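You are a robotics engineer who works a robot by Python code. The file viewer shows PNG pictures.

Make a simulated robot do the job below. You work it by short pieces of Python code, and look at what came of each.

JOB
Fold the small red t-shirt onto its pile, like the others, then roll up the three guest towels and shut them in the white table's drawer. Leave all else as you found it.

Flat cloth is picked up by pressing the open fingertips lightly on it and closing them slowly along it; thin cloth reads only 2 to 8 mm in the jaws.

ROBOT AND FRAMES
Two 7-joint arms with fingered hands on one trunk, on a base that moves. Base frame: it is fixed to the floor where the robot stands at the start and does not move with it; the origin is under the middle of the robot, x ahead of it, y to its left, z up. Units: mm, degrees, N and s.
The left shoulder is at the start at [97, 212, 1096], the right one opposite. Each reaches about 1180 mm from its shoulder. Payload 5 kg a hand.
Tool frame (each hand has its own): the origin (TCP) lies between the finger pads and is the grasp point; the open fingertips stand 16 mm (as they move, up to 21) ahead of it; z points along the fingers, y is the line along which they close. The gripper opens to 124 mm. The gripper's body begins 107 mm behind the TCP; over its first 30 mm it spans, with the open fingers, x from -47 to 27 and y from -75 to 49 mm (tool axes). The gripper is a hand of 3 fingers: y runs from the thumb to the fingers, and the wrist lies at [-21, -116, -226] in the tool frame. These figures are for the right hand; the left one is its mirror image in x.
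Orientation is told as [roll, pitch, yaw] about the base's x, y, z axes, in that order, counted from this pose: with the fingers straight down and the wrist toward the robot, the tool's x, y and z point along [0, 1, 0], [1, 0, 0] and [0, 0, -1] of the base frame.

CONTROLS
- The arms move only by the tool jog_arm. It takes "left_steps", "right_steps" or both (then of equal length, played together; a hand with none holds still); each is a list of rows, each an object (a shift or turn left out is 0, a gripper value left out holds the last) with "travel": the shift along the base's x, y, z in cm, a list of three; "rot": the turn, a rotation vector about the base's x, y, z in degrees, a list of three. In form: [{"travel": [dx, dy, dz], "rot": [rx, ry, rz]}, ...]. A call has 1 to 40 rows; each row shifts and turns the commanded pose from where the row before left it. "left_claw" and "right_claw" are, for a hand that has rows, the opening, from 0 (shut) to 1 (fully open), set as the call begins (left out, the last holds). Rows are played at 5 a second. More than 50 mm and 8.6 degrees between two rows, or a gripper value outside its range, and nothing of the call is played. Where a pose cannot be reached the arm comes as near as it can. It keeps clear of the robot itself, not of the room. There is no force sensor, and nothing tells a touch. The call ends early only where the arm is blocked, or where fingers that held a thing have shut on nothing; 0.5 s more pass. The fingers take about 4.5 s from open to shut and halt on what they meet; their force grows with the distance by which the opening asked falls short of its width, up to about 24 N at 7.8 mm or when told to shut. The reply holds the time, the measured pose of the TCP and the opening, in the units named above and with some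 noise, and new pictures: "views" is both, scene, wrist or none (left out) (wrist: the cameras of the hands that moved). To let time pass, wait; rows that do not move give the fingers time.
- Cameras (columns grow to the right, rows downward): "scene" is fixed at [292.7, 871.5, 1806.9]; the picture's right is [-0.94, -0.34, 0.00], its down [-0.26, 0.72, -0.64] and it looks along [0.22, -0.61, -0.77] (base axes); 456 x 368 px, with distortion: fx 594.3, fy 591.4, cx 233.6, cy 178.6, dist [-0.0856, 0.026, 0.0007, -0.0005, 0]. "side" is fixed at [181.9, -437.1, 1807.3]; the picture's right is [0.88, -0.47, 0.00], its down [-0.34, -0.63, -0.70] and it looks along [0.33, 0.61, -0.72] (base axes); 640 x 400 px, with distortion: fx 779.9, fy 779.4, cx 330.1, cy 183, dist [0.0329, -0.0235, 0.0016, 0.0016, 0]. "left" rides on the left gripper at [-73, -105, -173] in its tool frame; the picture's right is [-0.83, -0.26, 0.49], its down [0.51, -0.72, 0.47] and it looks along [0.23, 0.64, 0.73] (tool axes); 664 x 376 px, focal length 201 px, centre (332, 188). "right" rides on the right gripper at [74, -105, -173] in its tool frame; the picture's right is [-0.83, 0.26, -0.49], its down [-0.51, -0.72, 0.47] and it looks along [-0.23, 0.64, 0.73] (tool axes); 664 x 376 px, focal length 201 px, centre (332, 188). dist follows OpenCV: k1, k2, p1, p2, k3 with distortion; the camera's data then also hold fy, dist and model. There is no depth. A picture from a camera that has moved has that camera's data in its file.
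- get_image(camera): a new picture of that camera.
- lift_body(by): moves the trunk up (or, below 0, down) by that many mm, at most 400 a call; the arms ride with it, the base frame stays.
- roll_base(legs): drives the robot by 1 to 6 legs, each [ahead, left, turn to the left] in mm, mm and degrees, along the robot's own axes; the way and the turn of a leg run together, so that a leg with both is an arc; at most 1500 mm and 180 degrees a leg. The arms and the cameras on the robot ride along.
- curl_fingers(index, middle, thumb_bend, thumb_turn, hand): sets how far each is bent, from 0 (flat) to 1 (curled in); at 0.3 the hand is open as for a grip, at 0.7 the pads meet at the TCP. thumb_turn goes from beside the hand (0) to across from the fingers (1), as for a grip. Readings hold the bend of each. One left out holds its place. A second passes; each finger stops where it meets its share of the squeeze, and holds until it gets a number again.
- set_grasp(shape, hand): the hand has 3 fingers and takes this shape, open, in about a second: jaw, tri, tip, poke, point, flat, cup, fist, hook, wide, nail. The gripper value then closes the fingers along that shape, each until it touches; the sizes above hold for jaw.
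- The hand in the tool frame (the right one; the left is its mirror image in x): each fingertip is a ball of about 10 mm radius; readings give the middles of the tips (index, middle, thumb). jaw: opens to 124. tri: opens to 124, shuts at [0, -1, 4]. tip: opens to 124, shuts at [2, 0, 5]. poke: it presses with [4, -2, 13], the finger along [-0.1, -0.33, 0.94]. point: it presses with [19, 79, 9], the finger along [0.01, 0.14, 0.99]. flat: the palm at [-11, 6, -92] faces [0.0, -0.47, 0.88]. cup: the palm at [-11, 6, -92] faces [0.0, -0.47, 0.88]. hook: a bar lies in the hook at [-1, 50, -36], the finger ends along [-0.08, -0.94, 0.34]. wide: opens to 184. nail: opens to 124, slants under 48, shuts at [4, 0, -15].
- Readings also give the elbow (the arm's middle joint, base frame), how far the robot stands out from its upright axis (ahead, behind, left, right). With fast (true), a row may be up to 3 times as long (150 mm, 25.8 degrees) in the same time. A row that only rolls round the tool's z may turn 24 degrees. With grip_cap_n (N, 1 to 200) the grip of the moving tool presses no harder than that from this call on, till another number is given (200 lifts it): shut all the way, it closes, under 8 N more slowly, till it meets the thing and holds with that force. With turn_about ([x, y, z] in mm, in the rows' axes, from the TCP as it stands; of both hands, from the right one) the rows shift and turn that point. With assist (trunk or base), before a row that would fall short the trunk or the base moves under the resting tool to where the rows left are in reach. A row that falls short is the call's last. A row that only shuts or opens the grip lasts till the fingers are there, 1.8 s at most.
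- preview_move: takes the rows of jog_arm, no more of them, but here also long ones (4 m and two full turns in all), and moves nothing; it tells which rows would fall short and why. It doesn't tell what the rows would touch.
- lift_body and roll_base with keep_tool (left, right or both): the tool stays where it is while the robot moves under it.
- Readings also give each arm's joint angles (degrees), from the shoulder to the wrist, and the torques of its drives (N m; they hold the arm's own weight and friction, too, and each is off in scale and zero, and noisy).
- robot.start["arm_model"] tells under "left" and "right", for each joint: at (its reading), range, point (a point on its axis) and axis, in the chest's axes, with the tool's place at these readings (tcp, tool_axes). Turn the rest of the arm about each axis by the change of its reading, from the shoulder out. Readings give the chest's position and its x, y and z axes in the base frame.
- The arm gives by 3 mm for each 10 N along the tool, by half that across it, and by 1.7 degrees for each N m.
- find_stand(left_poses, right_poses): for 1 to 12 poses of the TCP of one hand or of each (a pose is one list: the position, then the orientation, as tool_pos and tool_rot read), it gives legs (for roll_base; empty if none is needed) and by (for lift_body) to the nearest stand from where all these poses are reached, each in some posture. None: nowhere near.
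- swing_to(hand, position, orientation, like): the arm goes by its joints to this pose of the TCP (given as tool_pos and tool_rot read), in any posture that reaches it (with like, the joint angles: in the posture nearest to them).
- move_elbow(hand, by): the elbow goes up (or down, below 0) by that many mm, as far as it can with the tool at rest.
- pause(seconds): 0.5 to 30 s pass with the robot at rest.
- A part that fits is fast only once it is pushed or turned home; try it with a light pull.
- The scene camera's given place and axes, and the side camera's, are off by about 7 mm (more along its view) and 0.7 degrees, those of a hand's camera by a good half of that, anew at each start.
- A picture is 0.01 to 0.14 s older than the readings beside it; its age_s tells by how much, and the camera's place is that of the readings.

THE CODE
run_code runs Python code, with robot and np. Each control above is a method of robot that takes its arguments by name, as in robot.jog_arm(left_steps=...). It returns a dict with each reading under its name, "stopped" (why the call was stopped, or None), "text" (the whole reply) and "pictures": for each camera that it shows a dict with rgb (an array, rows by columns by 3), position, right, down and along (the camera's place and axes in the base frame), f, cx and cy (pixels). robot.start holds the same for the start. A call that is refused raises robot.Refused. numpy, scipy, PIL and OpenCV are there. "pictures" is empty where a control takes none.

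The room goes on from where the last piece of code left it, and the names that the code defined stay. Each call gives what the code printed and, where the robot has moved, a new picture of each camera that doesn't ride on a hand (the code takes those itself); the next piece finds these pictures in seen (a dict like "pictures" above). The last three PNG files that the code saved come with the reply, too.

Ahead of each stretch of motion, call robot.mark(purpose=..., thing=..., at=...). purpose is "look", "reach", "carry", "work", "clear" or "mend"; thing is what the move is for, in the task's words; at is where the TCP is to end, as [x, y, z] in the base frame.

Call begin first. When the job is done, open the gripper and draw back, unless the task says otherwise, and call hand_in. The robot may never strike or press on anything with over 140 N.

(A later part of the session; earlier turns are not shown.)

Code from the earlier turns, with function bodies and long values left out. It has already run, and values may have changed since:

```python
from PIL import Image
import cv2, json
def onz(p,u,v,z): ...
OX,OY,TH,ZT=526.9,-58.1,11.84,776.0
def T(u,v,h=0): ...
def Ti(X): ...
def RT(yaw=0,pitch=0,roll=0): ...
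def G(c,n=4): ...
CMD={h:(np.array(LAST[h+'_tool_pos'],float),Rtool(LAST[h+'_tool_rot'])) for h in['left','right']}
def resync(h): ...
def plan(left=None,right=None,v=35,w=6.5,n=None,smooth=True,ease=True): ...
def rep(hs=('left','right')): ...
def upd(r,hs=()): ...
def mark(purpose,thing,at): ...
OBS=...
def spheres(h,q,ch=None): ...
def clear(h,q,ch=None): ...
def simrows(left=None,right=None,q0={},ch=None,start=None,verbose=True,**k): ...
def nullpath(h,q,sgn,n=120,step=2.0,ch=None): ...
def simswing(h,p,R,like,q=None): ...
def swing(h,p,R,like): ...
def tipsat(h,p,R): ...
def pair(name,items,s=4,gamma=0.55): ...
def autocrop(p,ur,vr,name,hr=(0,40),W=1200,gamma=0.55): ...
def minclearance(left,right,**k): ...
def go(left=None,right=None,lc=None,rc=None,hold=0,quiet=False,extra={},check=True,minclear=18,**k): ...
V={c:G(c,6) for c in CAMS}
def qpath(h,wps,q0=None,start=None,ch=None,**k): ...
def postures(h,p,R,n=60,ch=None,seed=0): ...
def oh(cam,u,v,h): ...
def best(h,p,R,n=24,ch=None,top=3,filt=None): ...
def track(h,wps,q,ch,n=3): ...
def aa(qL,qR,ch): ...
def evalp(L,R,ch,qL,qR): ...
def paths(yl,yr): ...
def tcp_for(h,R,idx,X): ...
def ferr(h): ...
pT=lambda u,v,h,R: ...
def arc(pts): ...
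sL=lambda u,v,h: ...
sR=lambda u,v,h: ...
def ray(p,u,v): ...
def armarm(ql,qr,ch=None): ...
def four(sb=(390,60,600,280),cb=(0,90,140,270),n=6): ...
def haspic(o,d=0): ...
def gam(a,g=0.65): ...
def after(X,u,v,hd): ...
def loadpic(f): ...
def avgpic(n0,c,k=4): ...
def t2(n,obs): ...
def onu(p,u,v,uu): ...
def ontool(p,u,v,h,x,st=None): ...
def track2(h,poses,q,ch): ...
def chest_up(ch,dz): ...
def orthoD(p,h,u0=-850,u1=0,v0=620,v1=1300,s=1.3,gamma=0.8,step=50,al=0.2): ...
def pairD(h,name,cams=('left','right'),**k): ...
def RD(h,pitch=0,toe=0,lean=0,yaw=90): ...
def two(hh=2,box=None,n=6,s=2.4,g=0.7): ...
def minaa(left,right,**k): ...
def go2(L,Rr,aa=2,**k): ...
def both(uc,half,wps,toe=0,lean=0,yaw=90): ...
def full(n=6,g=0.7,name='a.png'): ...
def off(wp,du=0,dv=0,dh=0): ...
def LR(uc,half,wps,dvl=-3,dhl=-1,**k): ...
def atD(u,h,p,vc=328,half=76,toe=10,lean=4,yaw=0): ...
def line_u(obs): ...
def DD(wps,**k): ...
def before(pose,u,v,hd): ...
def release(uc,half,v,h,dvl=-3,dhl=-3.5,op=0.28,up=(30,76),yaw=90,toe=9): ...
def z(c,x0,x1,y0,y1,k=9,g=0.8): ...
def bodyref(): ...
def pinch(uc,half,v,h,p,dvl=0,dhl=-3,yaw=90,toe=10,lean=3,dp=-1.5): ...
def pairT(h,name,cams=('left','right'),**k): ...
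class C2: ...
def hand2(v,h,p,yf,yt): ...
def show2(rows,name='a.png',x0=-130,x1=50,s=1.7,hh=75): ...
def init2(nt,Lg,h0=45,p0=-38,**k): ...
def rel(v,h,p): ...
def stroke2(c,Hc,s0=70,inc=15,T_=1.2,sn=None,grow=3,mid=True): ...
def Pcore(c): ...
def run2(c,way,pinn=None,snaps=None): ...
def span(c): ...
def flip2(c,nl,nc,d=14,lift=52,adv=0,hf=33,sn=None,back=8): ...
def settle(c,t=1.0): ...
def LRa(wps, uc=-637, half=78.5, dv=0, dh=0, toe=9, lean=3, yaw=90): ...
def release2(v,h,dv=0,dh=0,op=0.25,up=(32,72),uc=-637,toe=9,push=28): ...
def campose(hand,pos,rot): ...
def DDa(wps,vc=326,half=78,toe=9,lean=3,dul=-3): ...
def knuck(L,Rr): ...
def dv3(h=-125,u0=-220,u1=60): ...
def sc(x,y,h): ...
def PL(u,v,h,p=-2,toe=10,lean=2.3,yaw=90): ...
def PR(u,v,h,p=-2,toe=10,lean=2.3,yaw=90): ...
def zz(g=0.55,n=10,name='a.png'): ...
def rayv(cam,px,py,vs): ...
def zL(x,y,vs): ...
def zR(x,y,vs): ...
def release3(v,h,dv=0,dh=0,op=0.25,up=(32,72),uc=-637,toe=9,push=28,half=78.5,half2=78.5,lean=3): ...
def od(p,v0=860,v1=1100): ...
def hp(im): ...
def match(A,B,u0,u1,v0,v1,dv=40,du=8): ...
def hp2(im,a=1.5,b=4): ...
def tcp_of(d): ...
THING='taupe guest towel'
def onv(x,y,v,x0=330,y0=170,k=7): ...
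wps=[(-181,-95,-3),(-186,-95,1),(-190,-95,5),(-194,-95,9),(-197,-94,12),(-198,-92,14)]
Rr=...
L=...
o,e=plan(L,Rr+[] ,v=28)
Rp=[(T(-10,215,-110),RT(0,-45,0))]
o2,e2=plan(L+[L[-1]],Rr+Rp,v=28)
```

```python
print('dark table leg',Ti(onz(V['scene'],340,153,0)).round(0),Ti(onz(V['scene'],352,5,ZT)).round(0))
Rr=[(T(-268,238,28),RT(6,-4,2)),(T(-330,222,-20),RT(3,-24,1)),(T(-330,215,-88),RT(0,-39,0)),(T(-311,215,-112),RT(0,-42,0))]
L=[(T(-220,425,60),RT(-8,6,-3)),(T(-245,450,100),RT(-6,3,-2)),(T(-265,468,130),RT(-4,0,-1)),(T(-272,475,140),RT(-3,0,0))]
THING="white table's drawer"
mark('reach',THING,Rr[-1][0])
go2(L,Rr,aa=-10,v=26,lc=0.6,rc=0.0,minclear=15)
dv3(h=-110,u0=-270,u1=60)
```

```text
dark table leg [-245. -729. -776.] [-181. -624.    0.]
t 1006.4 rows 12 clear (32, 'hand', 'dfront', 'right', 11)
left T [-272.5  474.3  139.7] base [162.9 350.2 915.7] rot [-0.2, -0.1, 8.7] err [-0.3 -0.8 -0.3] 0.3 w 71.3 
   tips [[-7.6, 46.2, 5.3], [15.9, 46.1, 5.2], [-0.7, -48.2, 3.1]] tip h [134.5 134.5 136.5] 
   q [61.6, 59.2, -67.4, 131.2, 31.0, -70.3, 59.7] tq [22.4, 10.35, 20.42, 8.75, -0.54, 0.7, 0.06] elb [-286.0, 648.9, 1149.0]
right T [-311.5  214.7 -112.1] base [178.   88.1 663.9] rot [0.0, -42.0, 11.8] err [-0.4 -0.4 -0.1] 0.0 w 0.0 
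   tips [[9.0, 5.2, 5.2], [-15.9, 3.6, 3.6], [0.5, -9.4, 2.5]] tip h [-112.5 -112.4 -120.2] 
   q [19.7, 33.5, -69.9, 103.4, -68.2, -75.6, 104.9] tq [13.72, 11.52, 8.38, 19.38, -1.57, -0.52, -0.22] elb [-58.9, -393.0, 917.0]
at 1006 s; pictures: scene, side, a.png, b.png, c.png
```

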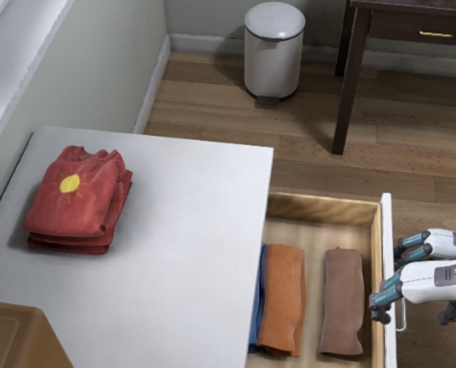

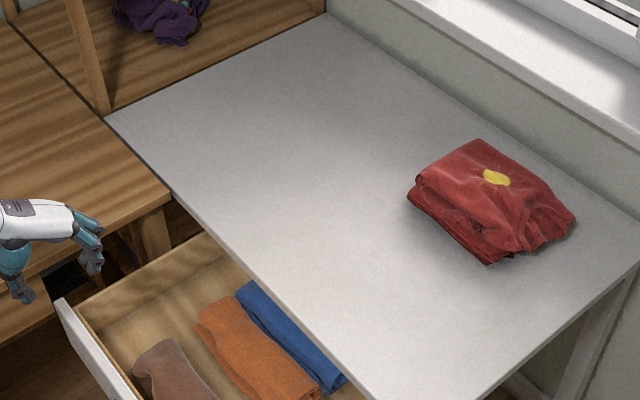

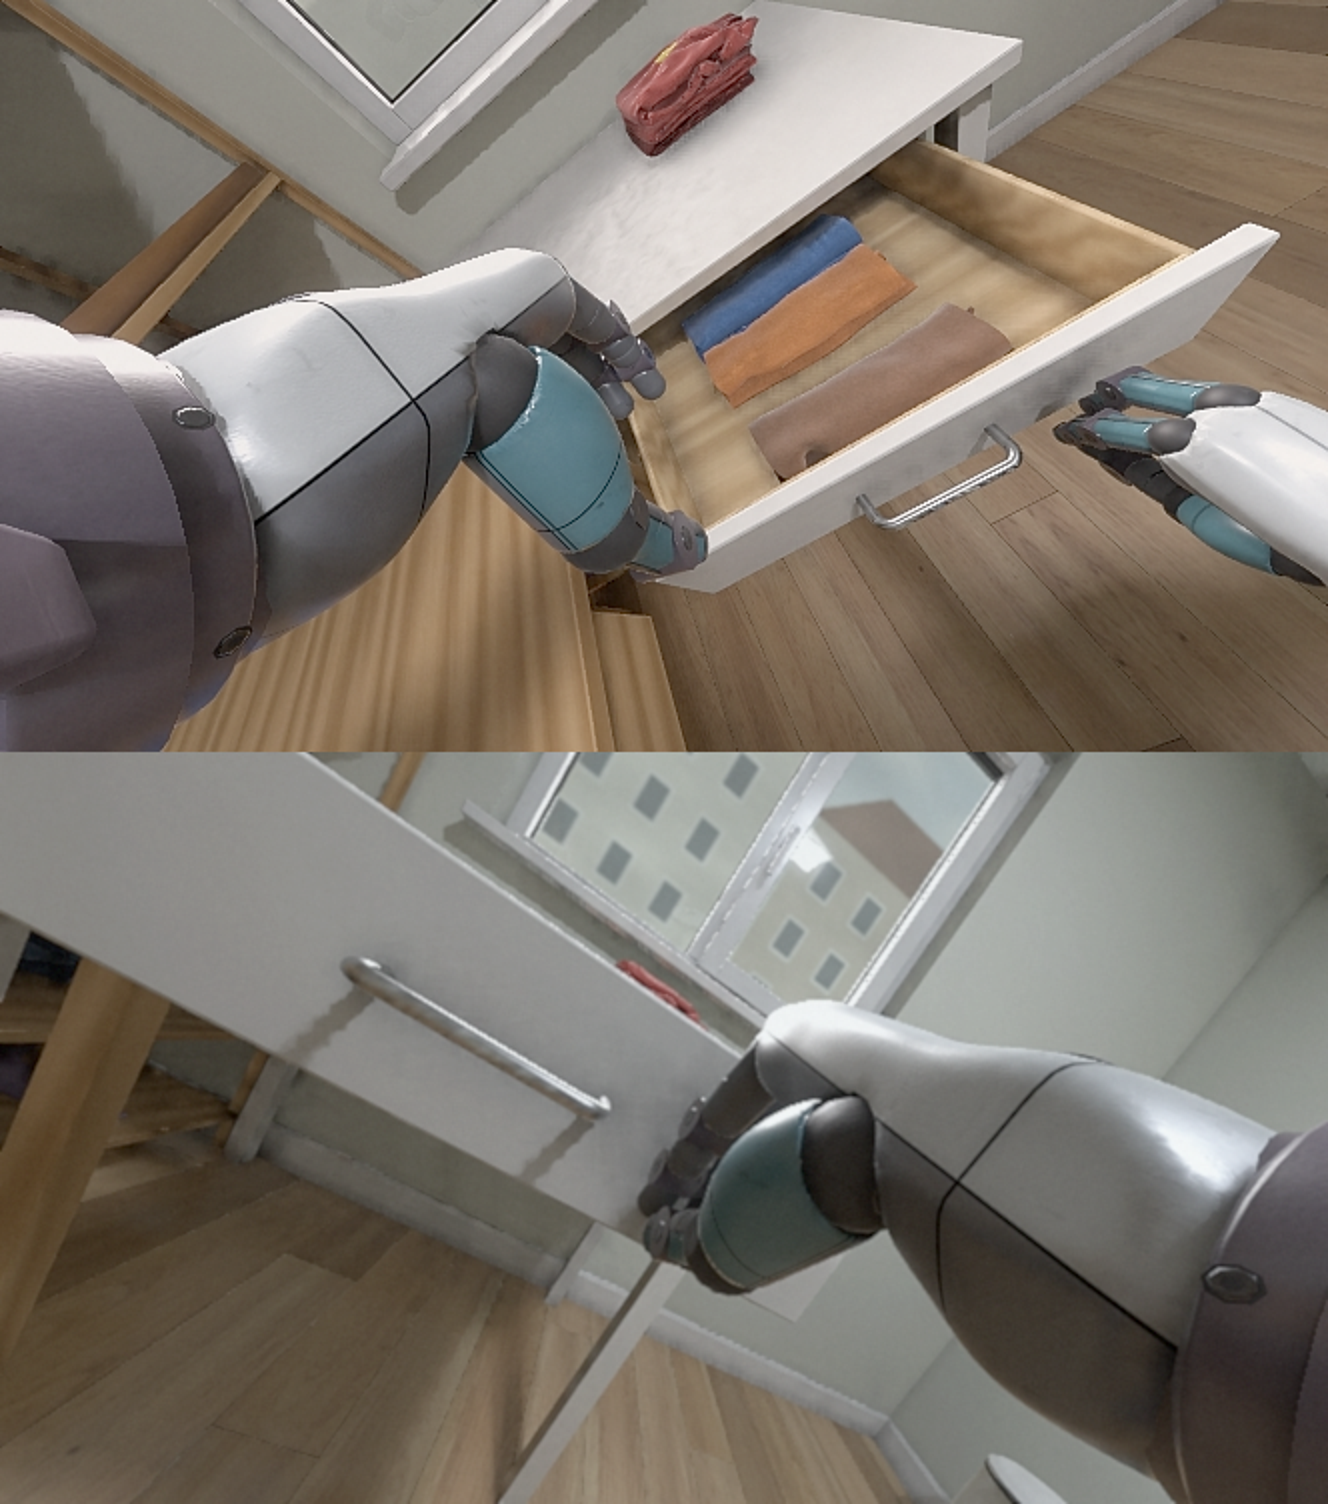

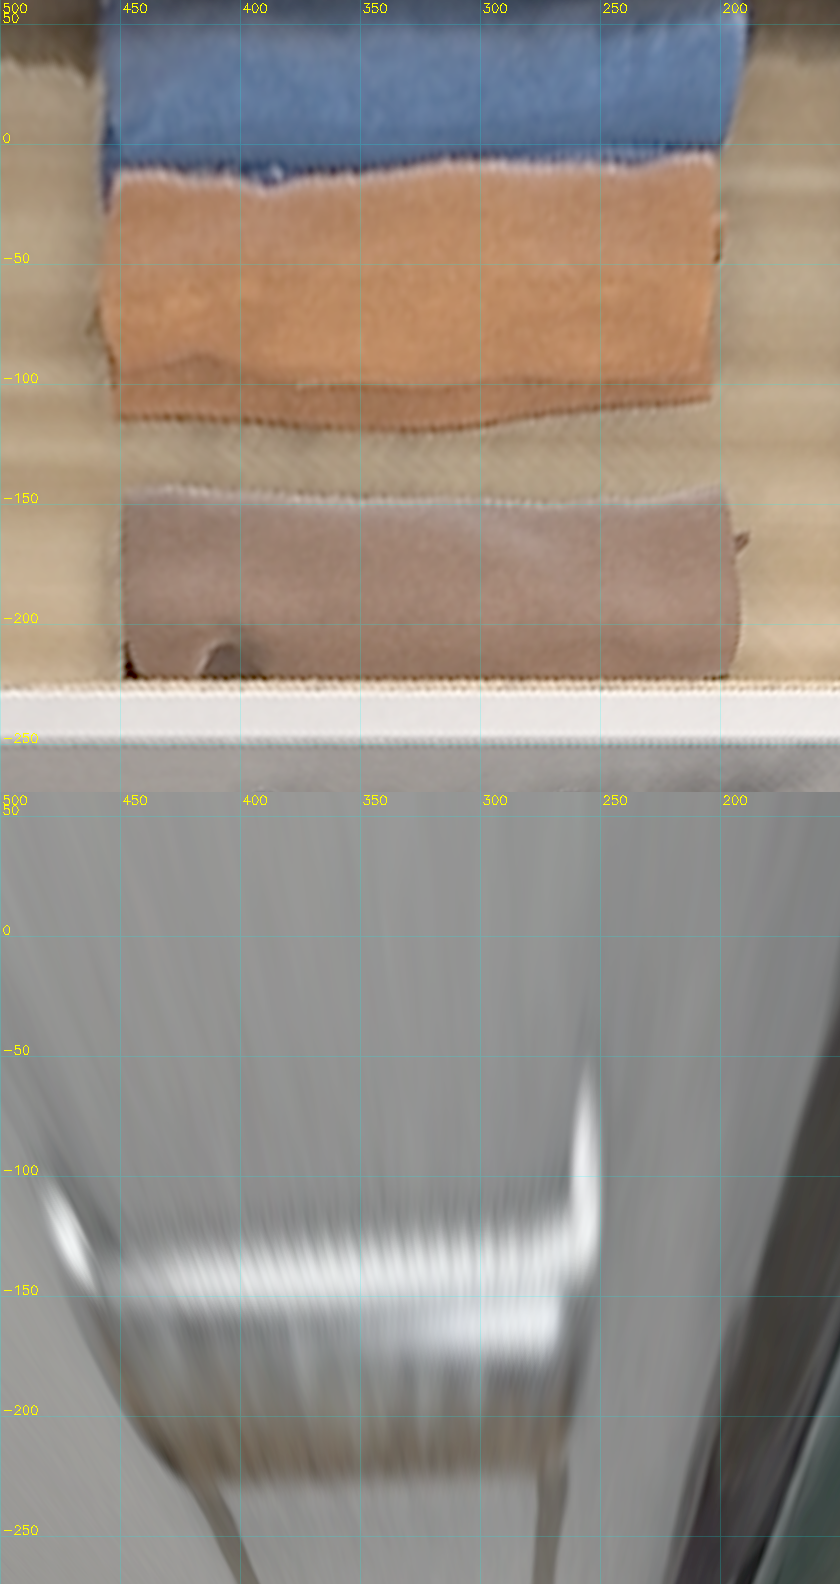

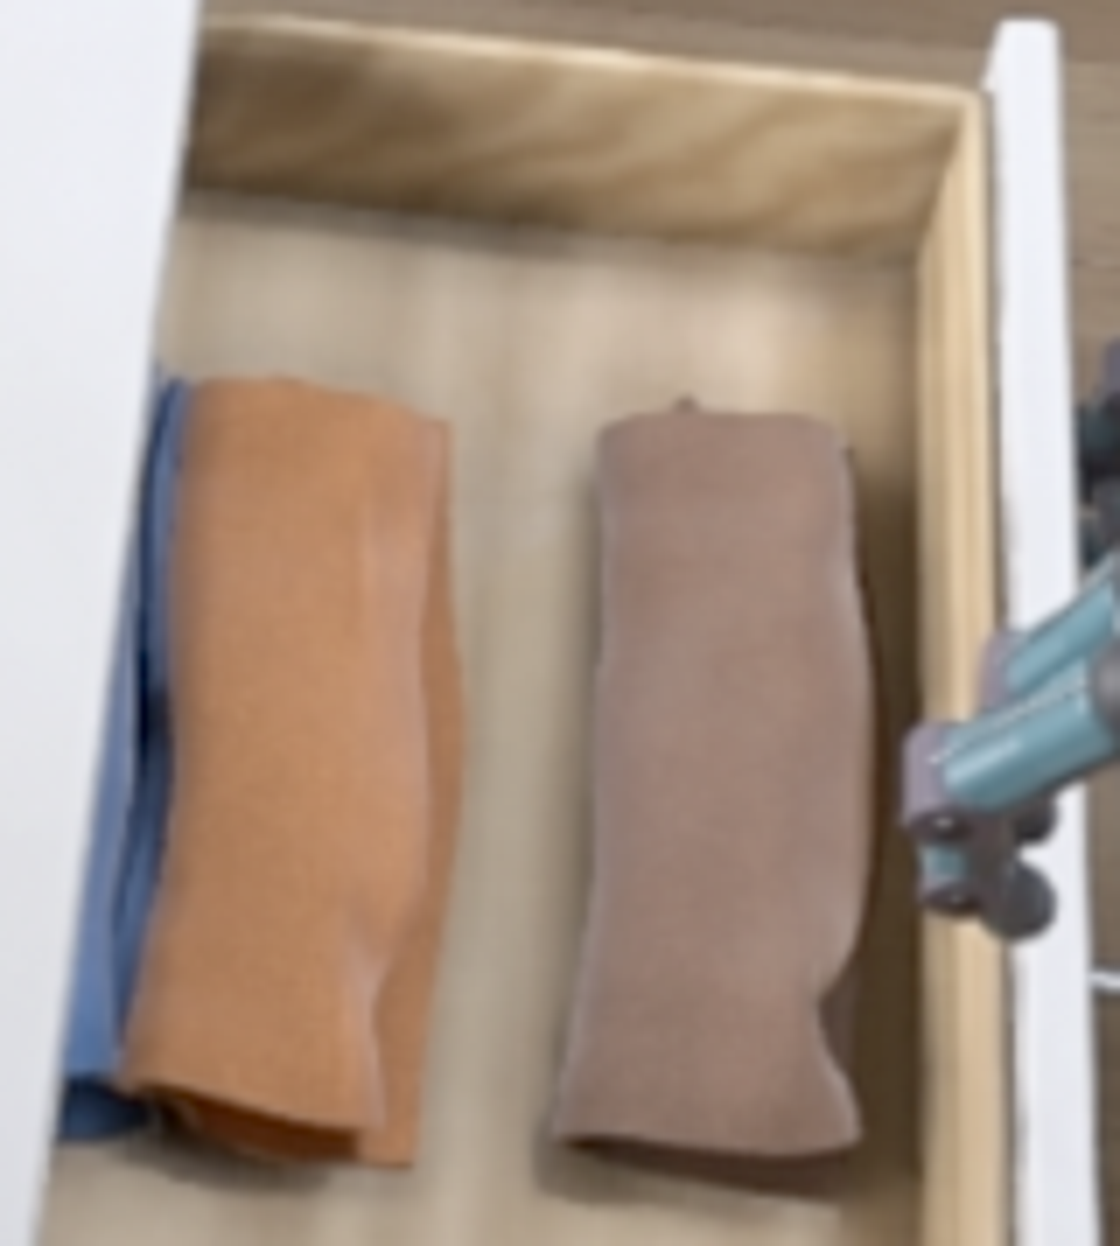

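```python
V['left']=G('left',14);V['side']=G('side',10)
Image.fromarray(cv2.resize(gam(V['left']['rgb'][95:255,325:525],0.7),None,fx=7,fy=7,interpolation=cv2.INTER_CUBIC)).save('a.png')
Image.fromarray(cv2.resize(gam(V['side']['rgb'][265:400,120:360],0.6),None,fx=6,fy=6,interpolation=cv2.INTER_CUBIC)).save('b.png')
```

```text
at 1006 s; pictures: a.png, b.png
```

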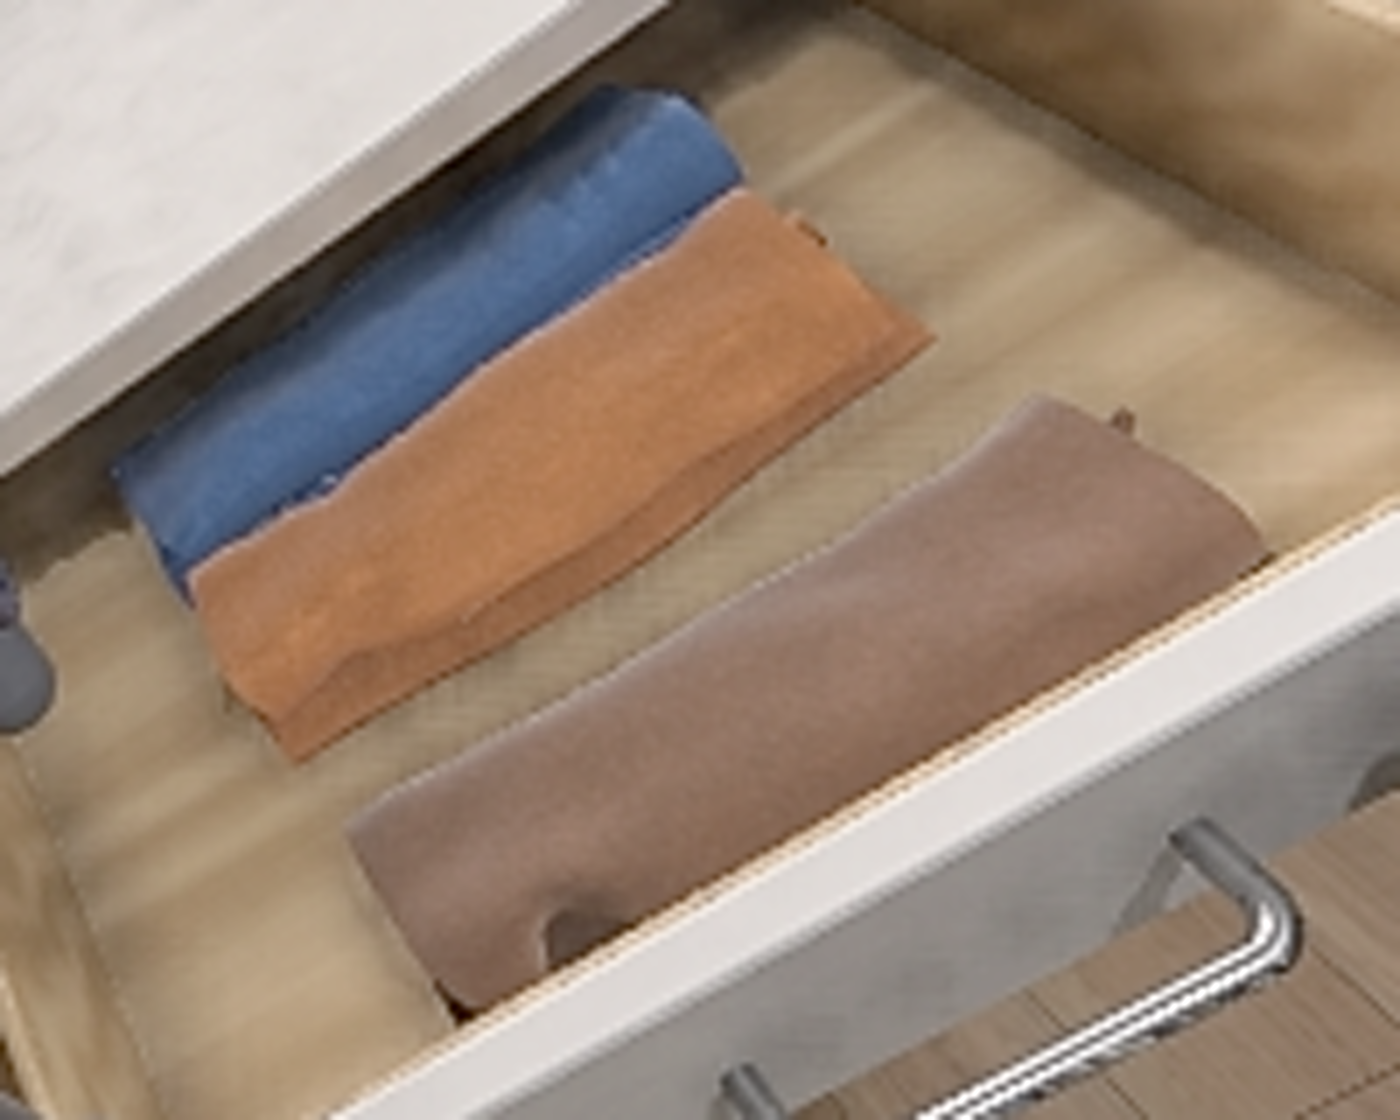

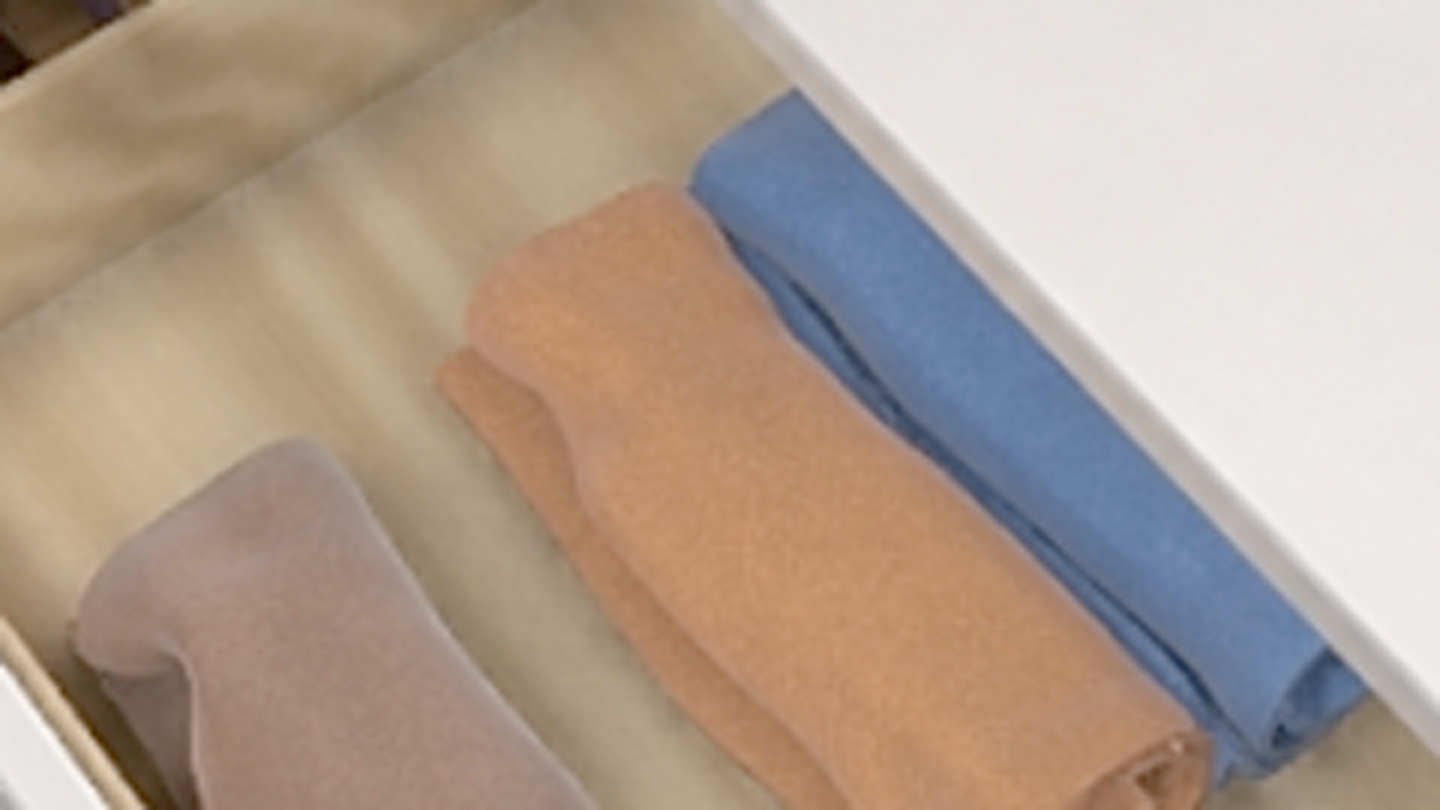

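```python
for k in ['dfront','dleft','dright','handle']: OBS.pop(k,None)
steps=[6,8,10,14,18,20,22,22,22,22,22,22,20,18,16,13,10,8,5,3]
print(sum(steps))
Rend=[(T(-311+sum(steps),215,-112),RT(0,-42,0))]
print(knuck(None,Rend),minclearance(None,Rend),minaa(None,Rend))
e_u=T(1,0,0)-T(0,0,0)
rows=[{'travel':(e_u*s/10).round(4).tolist()} for s in steps]
print(robot.preview_move(right_steps=rows)['text'])
mark('work',THING,Rend[0][0])
r=upd(robot.jog_arm(right_steps=rows))
print(r['stopped'])
if r['stopped']: resync('right')
else: CMD['right']=Rend[0]
rep(['right'])
full(name='a.png')
```

```text
301
[('right', (np.float64(22.5), 16, 34))] (13, 'hand', 'table', 'right', 10) (269, 'hand', 'wrist')
every row is in reach
right fingertips at the last pose, as now bent (base frame): [[479.0, 160.0, 665.0], [482.0, 135.0, 664.0], [468.0, 149.0, 656.0]]
None
right T [ -14.6  213.2 -111.1] base [468.9 147.6 664.9] rot [-0.2, -42.2, 11.4] err [-4.1 -2.7  0.9] 0.6 w 0.0 
   tips [[7.8, 4.1, 4.6], [-15.1, -0.9, 2.4], [0.1, -9.6, 2.6]] tip h [-111.8 -113.4 -119.5] 
   q [40.8, 26.4, -63.3, 77.5, -54.9, -55.5, 107.5] tq [46.67, 8.89, 17.22, 15.14, -1.63, 0.08, -0.15] elb [73.1, -285.9, 936.1]
at 1011 s; pictures: scene, side, a.png
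```

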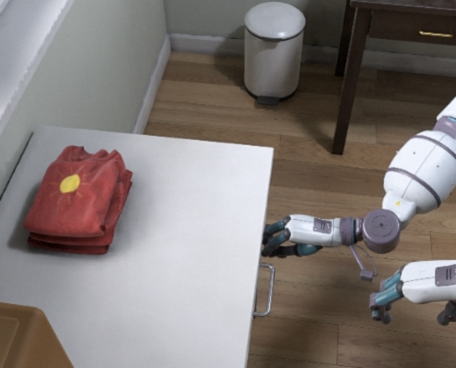

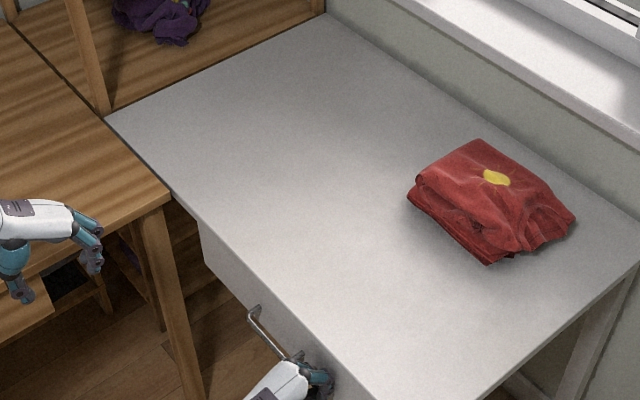

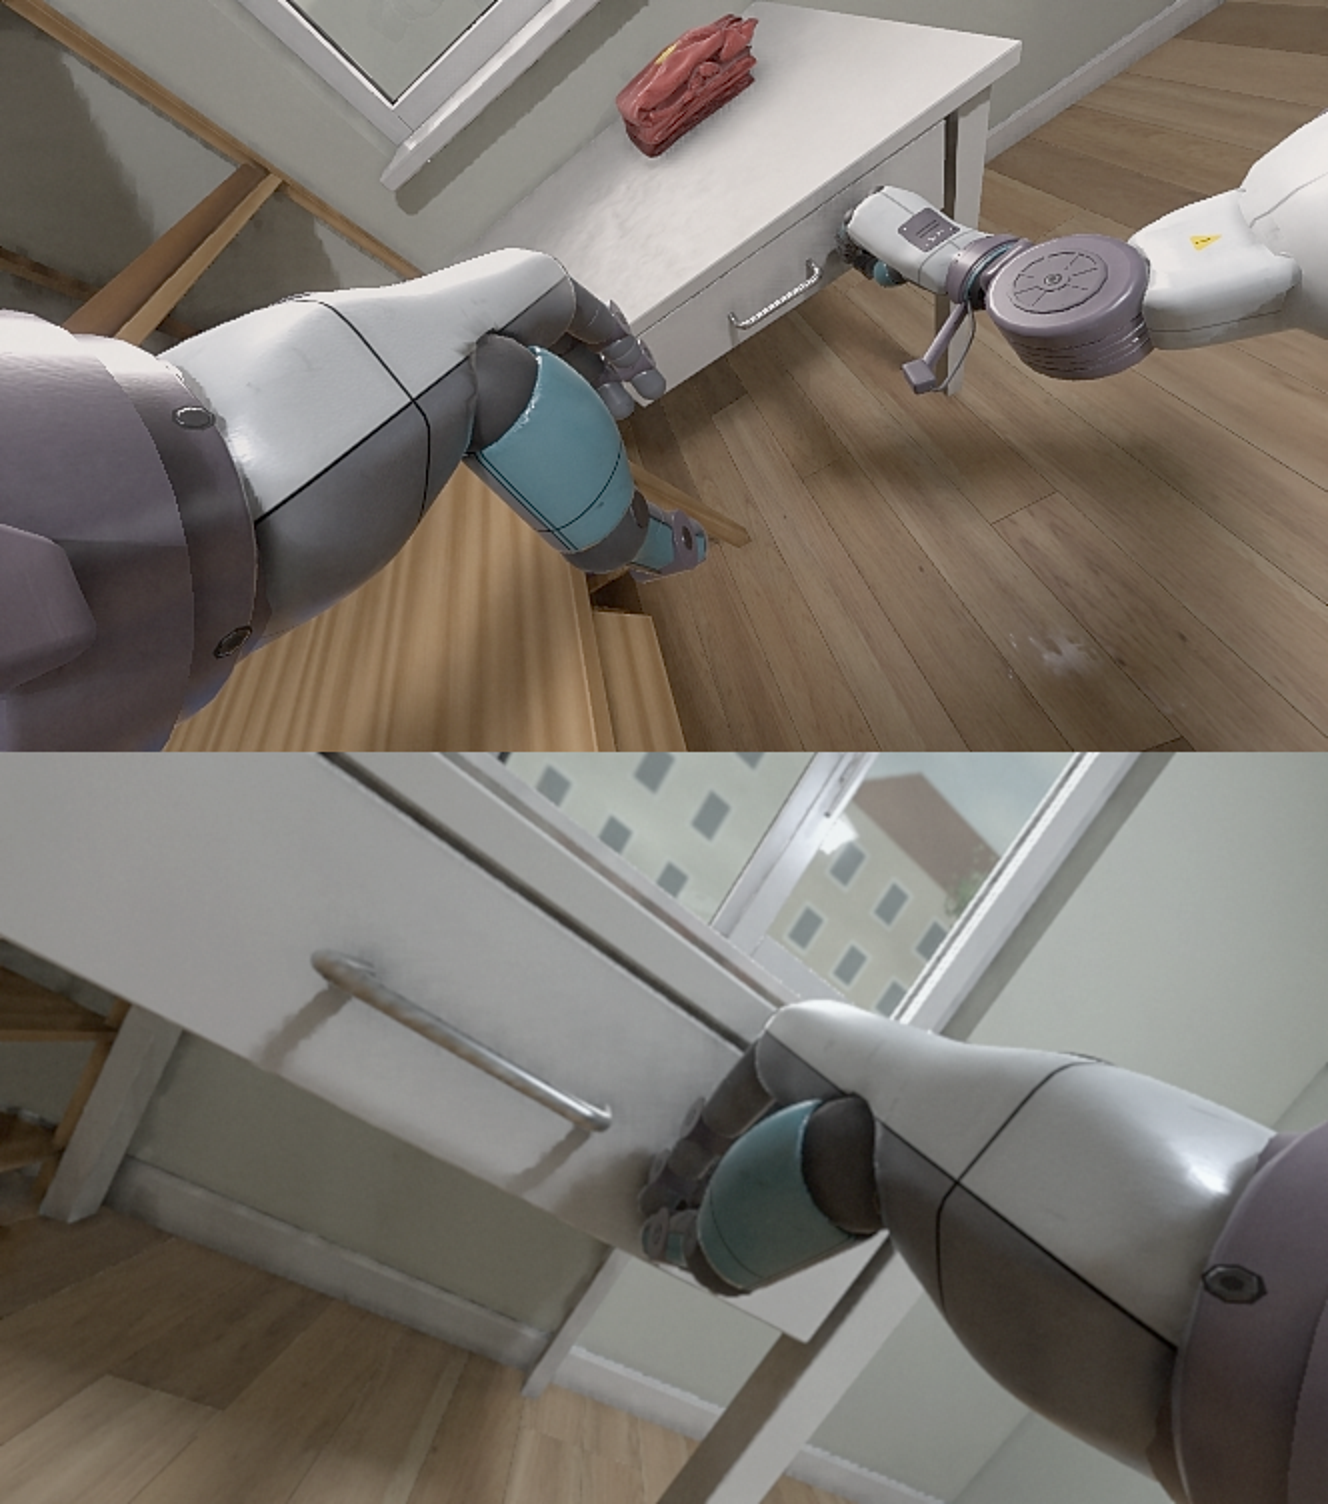

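```python
st0=robot.start['pictures'];print(st0.keys())
def cmp_handle(name='b.png'):
    for c in ['scene','side']: V[c]=G(c,10)
    a=[cv2.resize(gam(im[250:330,235:295],0.8),None,fx=9,fy=9,interpolation=cv2.INTER_CUBIC) for im in (st0['scene']['rgb'],V['scene']['rgb'])]
    b=[cv2.resize(gam(im[290:370,235:295],0.8),None,fx=9,fy=9,interpolation=cv2.INTER_CUBIC) for im in (st0['side']['rgb'],V['side']['rgb'])]
    im=np.vstack([np.hstack(a),np.hstack(b)]).copy()
    for x in range(0,1080,90): im[:,x]=(0,255,255)
    Image.fromarray(im).save(name)
    for nm,I in (('start',st0['scene']['rgb']),('now',V['scene']['rgb'])):
        g=I.astype(float).mean(2)
        print(nm,[g[y,262:280].round(0).astype(int).tolist() for y in (290,)])
cmp_handle()
```

```text
dict_keys(['scene', 'right', 'left', 'side'])
start [[173, 173, 176, 176, 178, 184, 174, 102, 54, 52, 53, 52, 54, 54, 53, 53, 52, 53]]
now [[96, 97, 98, 98, 100, 100, 97, 113, 132, 157, 106, 98, 104, 104, 104, 103, 104, 105]]
at 1011 s; pictures: b.png
```

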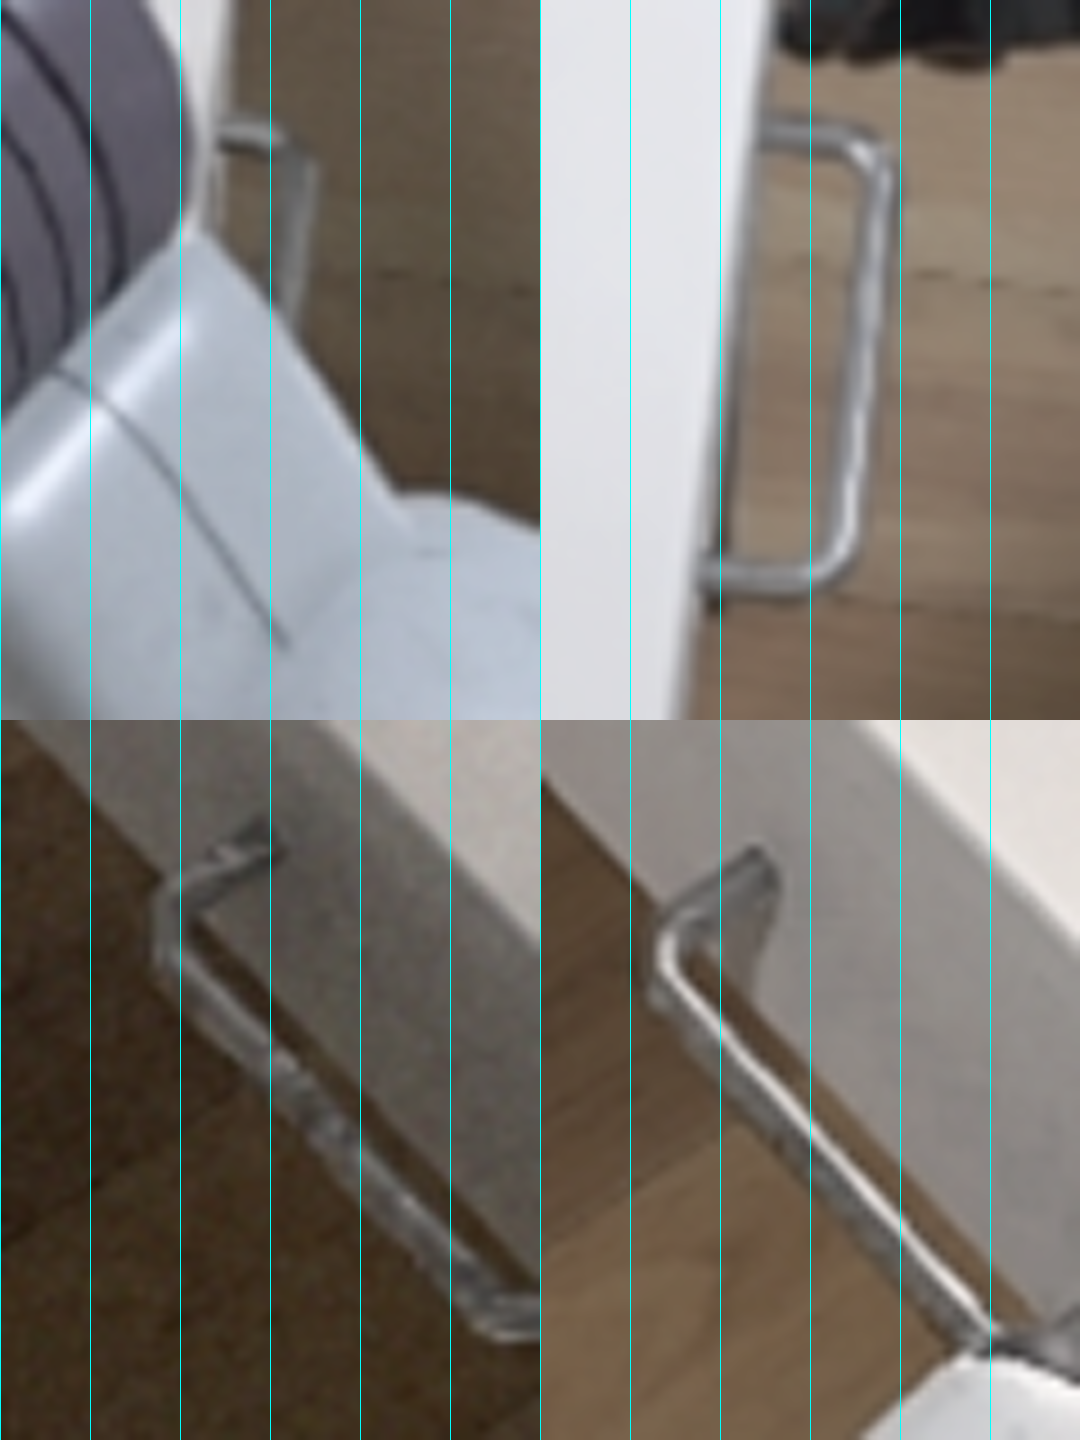

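```python
steps=[4,4,3,2]
Rend=[(T(-10+sum(steps),215,-112),RT(0,-42,0))]
print(knuck(None,Rend))
rows=[{'travel':(e_u*s/10).round(4).tolist()} for s in steps]
mark('work',THING,Rend[0][0])
r=upd(robot.jog_arm(right_steps=rows))
print(r['stopped'])
if r['stopped']: resync('right')
else: CMD['right']=Rend[0]
rep(['right'])
cmp_handle()
```

```text
[('right', (np.float64(14.8), 0, 40))]
None
right T [  -2.6  214.2 -110.7] base [480.4 151.  665.3] rot [-0.1, -42.3, 11.4] err [-5.3 -1.9  1.3] 0.6 w 0.0 
   tips [[7.8, 4.1, 4.6], [-14.9, -2.9, 0.5], [0.1, -9.6, 2.6]] tip h [-111.4 -113.  -119.1] 
   q [41.7, 25.8, -62.9, 75.8, -54.9, -54.5, 107.8] tq [52.11, 9.81, 18.79, 13.8, -1.76, -0.32, -0.23] elb [77.1, -279.0, 937.1]
start [[173, 173, 176, 176, 178, 184, 174, 102, 54, 52, 53, 52, 54, 54, 53, 53, 52, 53]]
now [[95, 96, 119, 139, 149, 97, 95, 101, 102, 102, 103, 103, 103, 104, 103, 102, 103, 105]]
at 1012 s; pictures: scene, side, b.png
```

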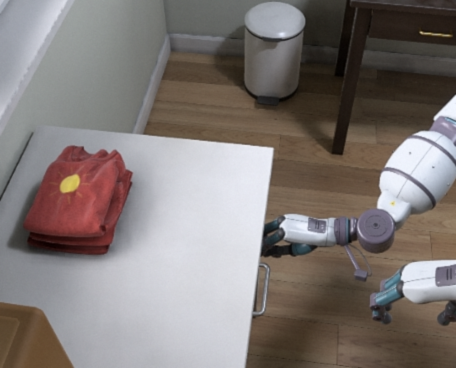

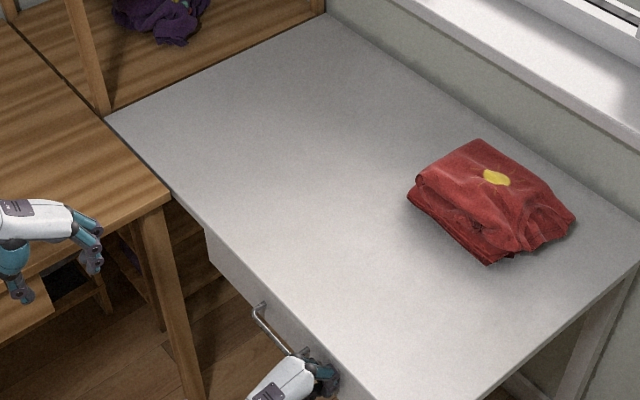

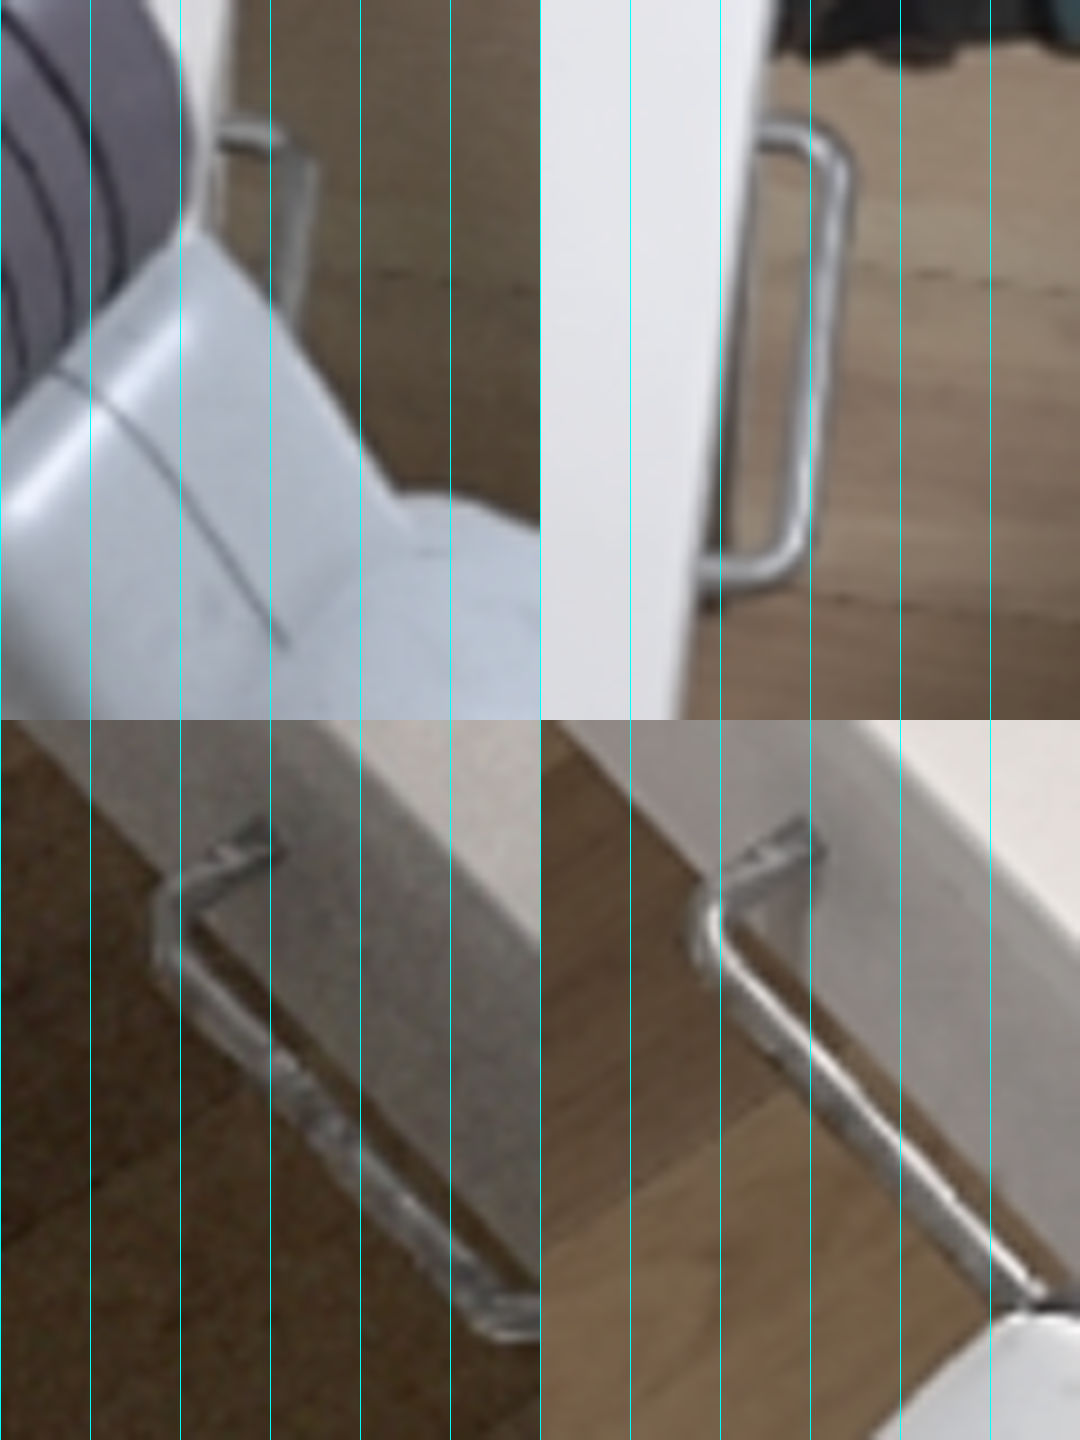

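```python
Rr=[(T(-70,213,-108),RT(0,-41,0)),(T(-160,200,-60),RT(0,-32,0)),(T(-235,175,30),RT(2,-16,0)),(T(-262,160,100),RT(3,-5,0))]
L=[(T(-274,476,141),RT(-3,0,0)),(T(-277,477,142),RT(-3,0,0)),(T(-280,478,143),RT(-3,0,0)),(T(-282,479,144),RT(-3,0,0))]
L=[CMD['left']]*4
print(minclearance(None,Rr,v=24),minaa(None,Rr,v=24))
mark('clear',THING,Rr[-1][0])
go2(L,Rr,aa=2,v=22,lc=1.0,rc=1.0,minclear=0)
cmp_handle()
full(name='a.png')
```

```text
(9, 'hand', 'table', 'right', 0) (131, 'cam', 'cam')
t 1016.5 rows 19 clear (8, 'hand', 'table', 'right', 0)
left T [-272.3  474.5  140. ] base [163.  350.4 916. ] rot [-0.2, -0.1, 8.6] err [-0.2 -0.6  0. ] 0.3 w 118.4 
   tips [[-8.8, 70.5, 4.3], [16.1, 72.4, 5.1], [0.3, -71.6, 2.0]] tip h [135.9 135.  137.9] 
   q [61.5, 59.2, -67.5, 131.0, 31.0, -70.2, 59.7] tq [22.6, 10.04, 20.1, 8.99, -0.6, 0.72, 0.05] elb [-285.9, 648.9, 1150.0]
right T [-262.5  158.7  100.6] base [237.4  43.4 876.6] rot [-0.2, -5.0, 14.8] err [-0.2 -1.3  0.6] 0.2 w 117.2 
   tips [[8.5, 70.8, 4.4], [-16.3, 71.6, 5.0], [0.3, -73.2, 1.4]] tip h [102.4 101.9  92.8] 
   q [38.8, 48.6, -54.3, 135.5, 6.3, -88.7, 71.1] tq [28.22, 17.86, 14.73, 14.96, -1.28, 0.38, -0.25] elb [83.9, -449.0, 1028.9]
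start [[173, 173, 176, 176, 178, 184, 174, 102, 54, 52, 53, 52, 54, 54, 53, 53, 52, 53]]
now [[86, 94, 120, 141, 155, 102, 84, 86, 86, 86, 86, 85, 85, 85, 84, 83, 83, 83]]
at 1029 s; pictures: scene, side, b.png, a.png
```

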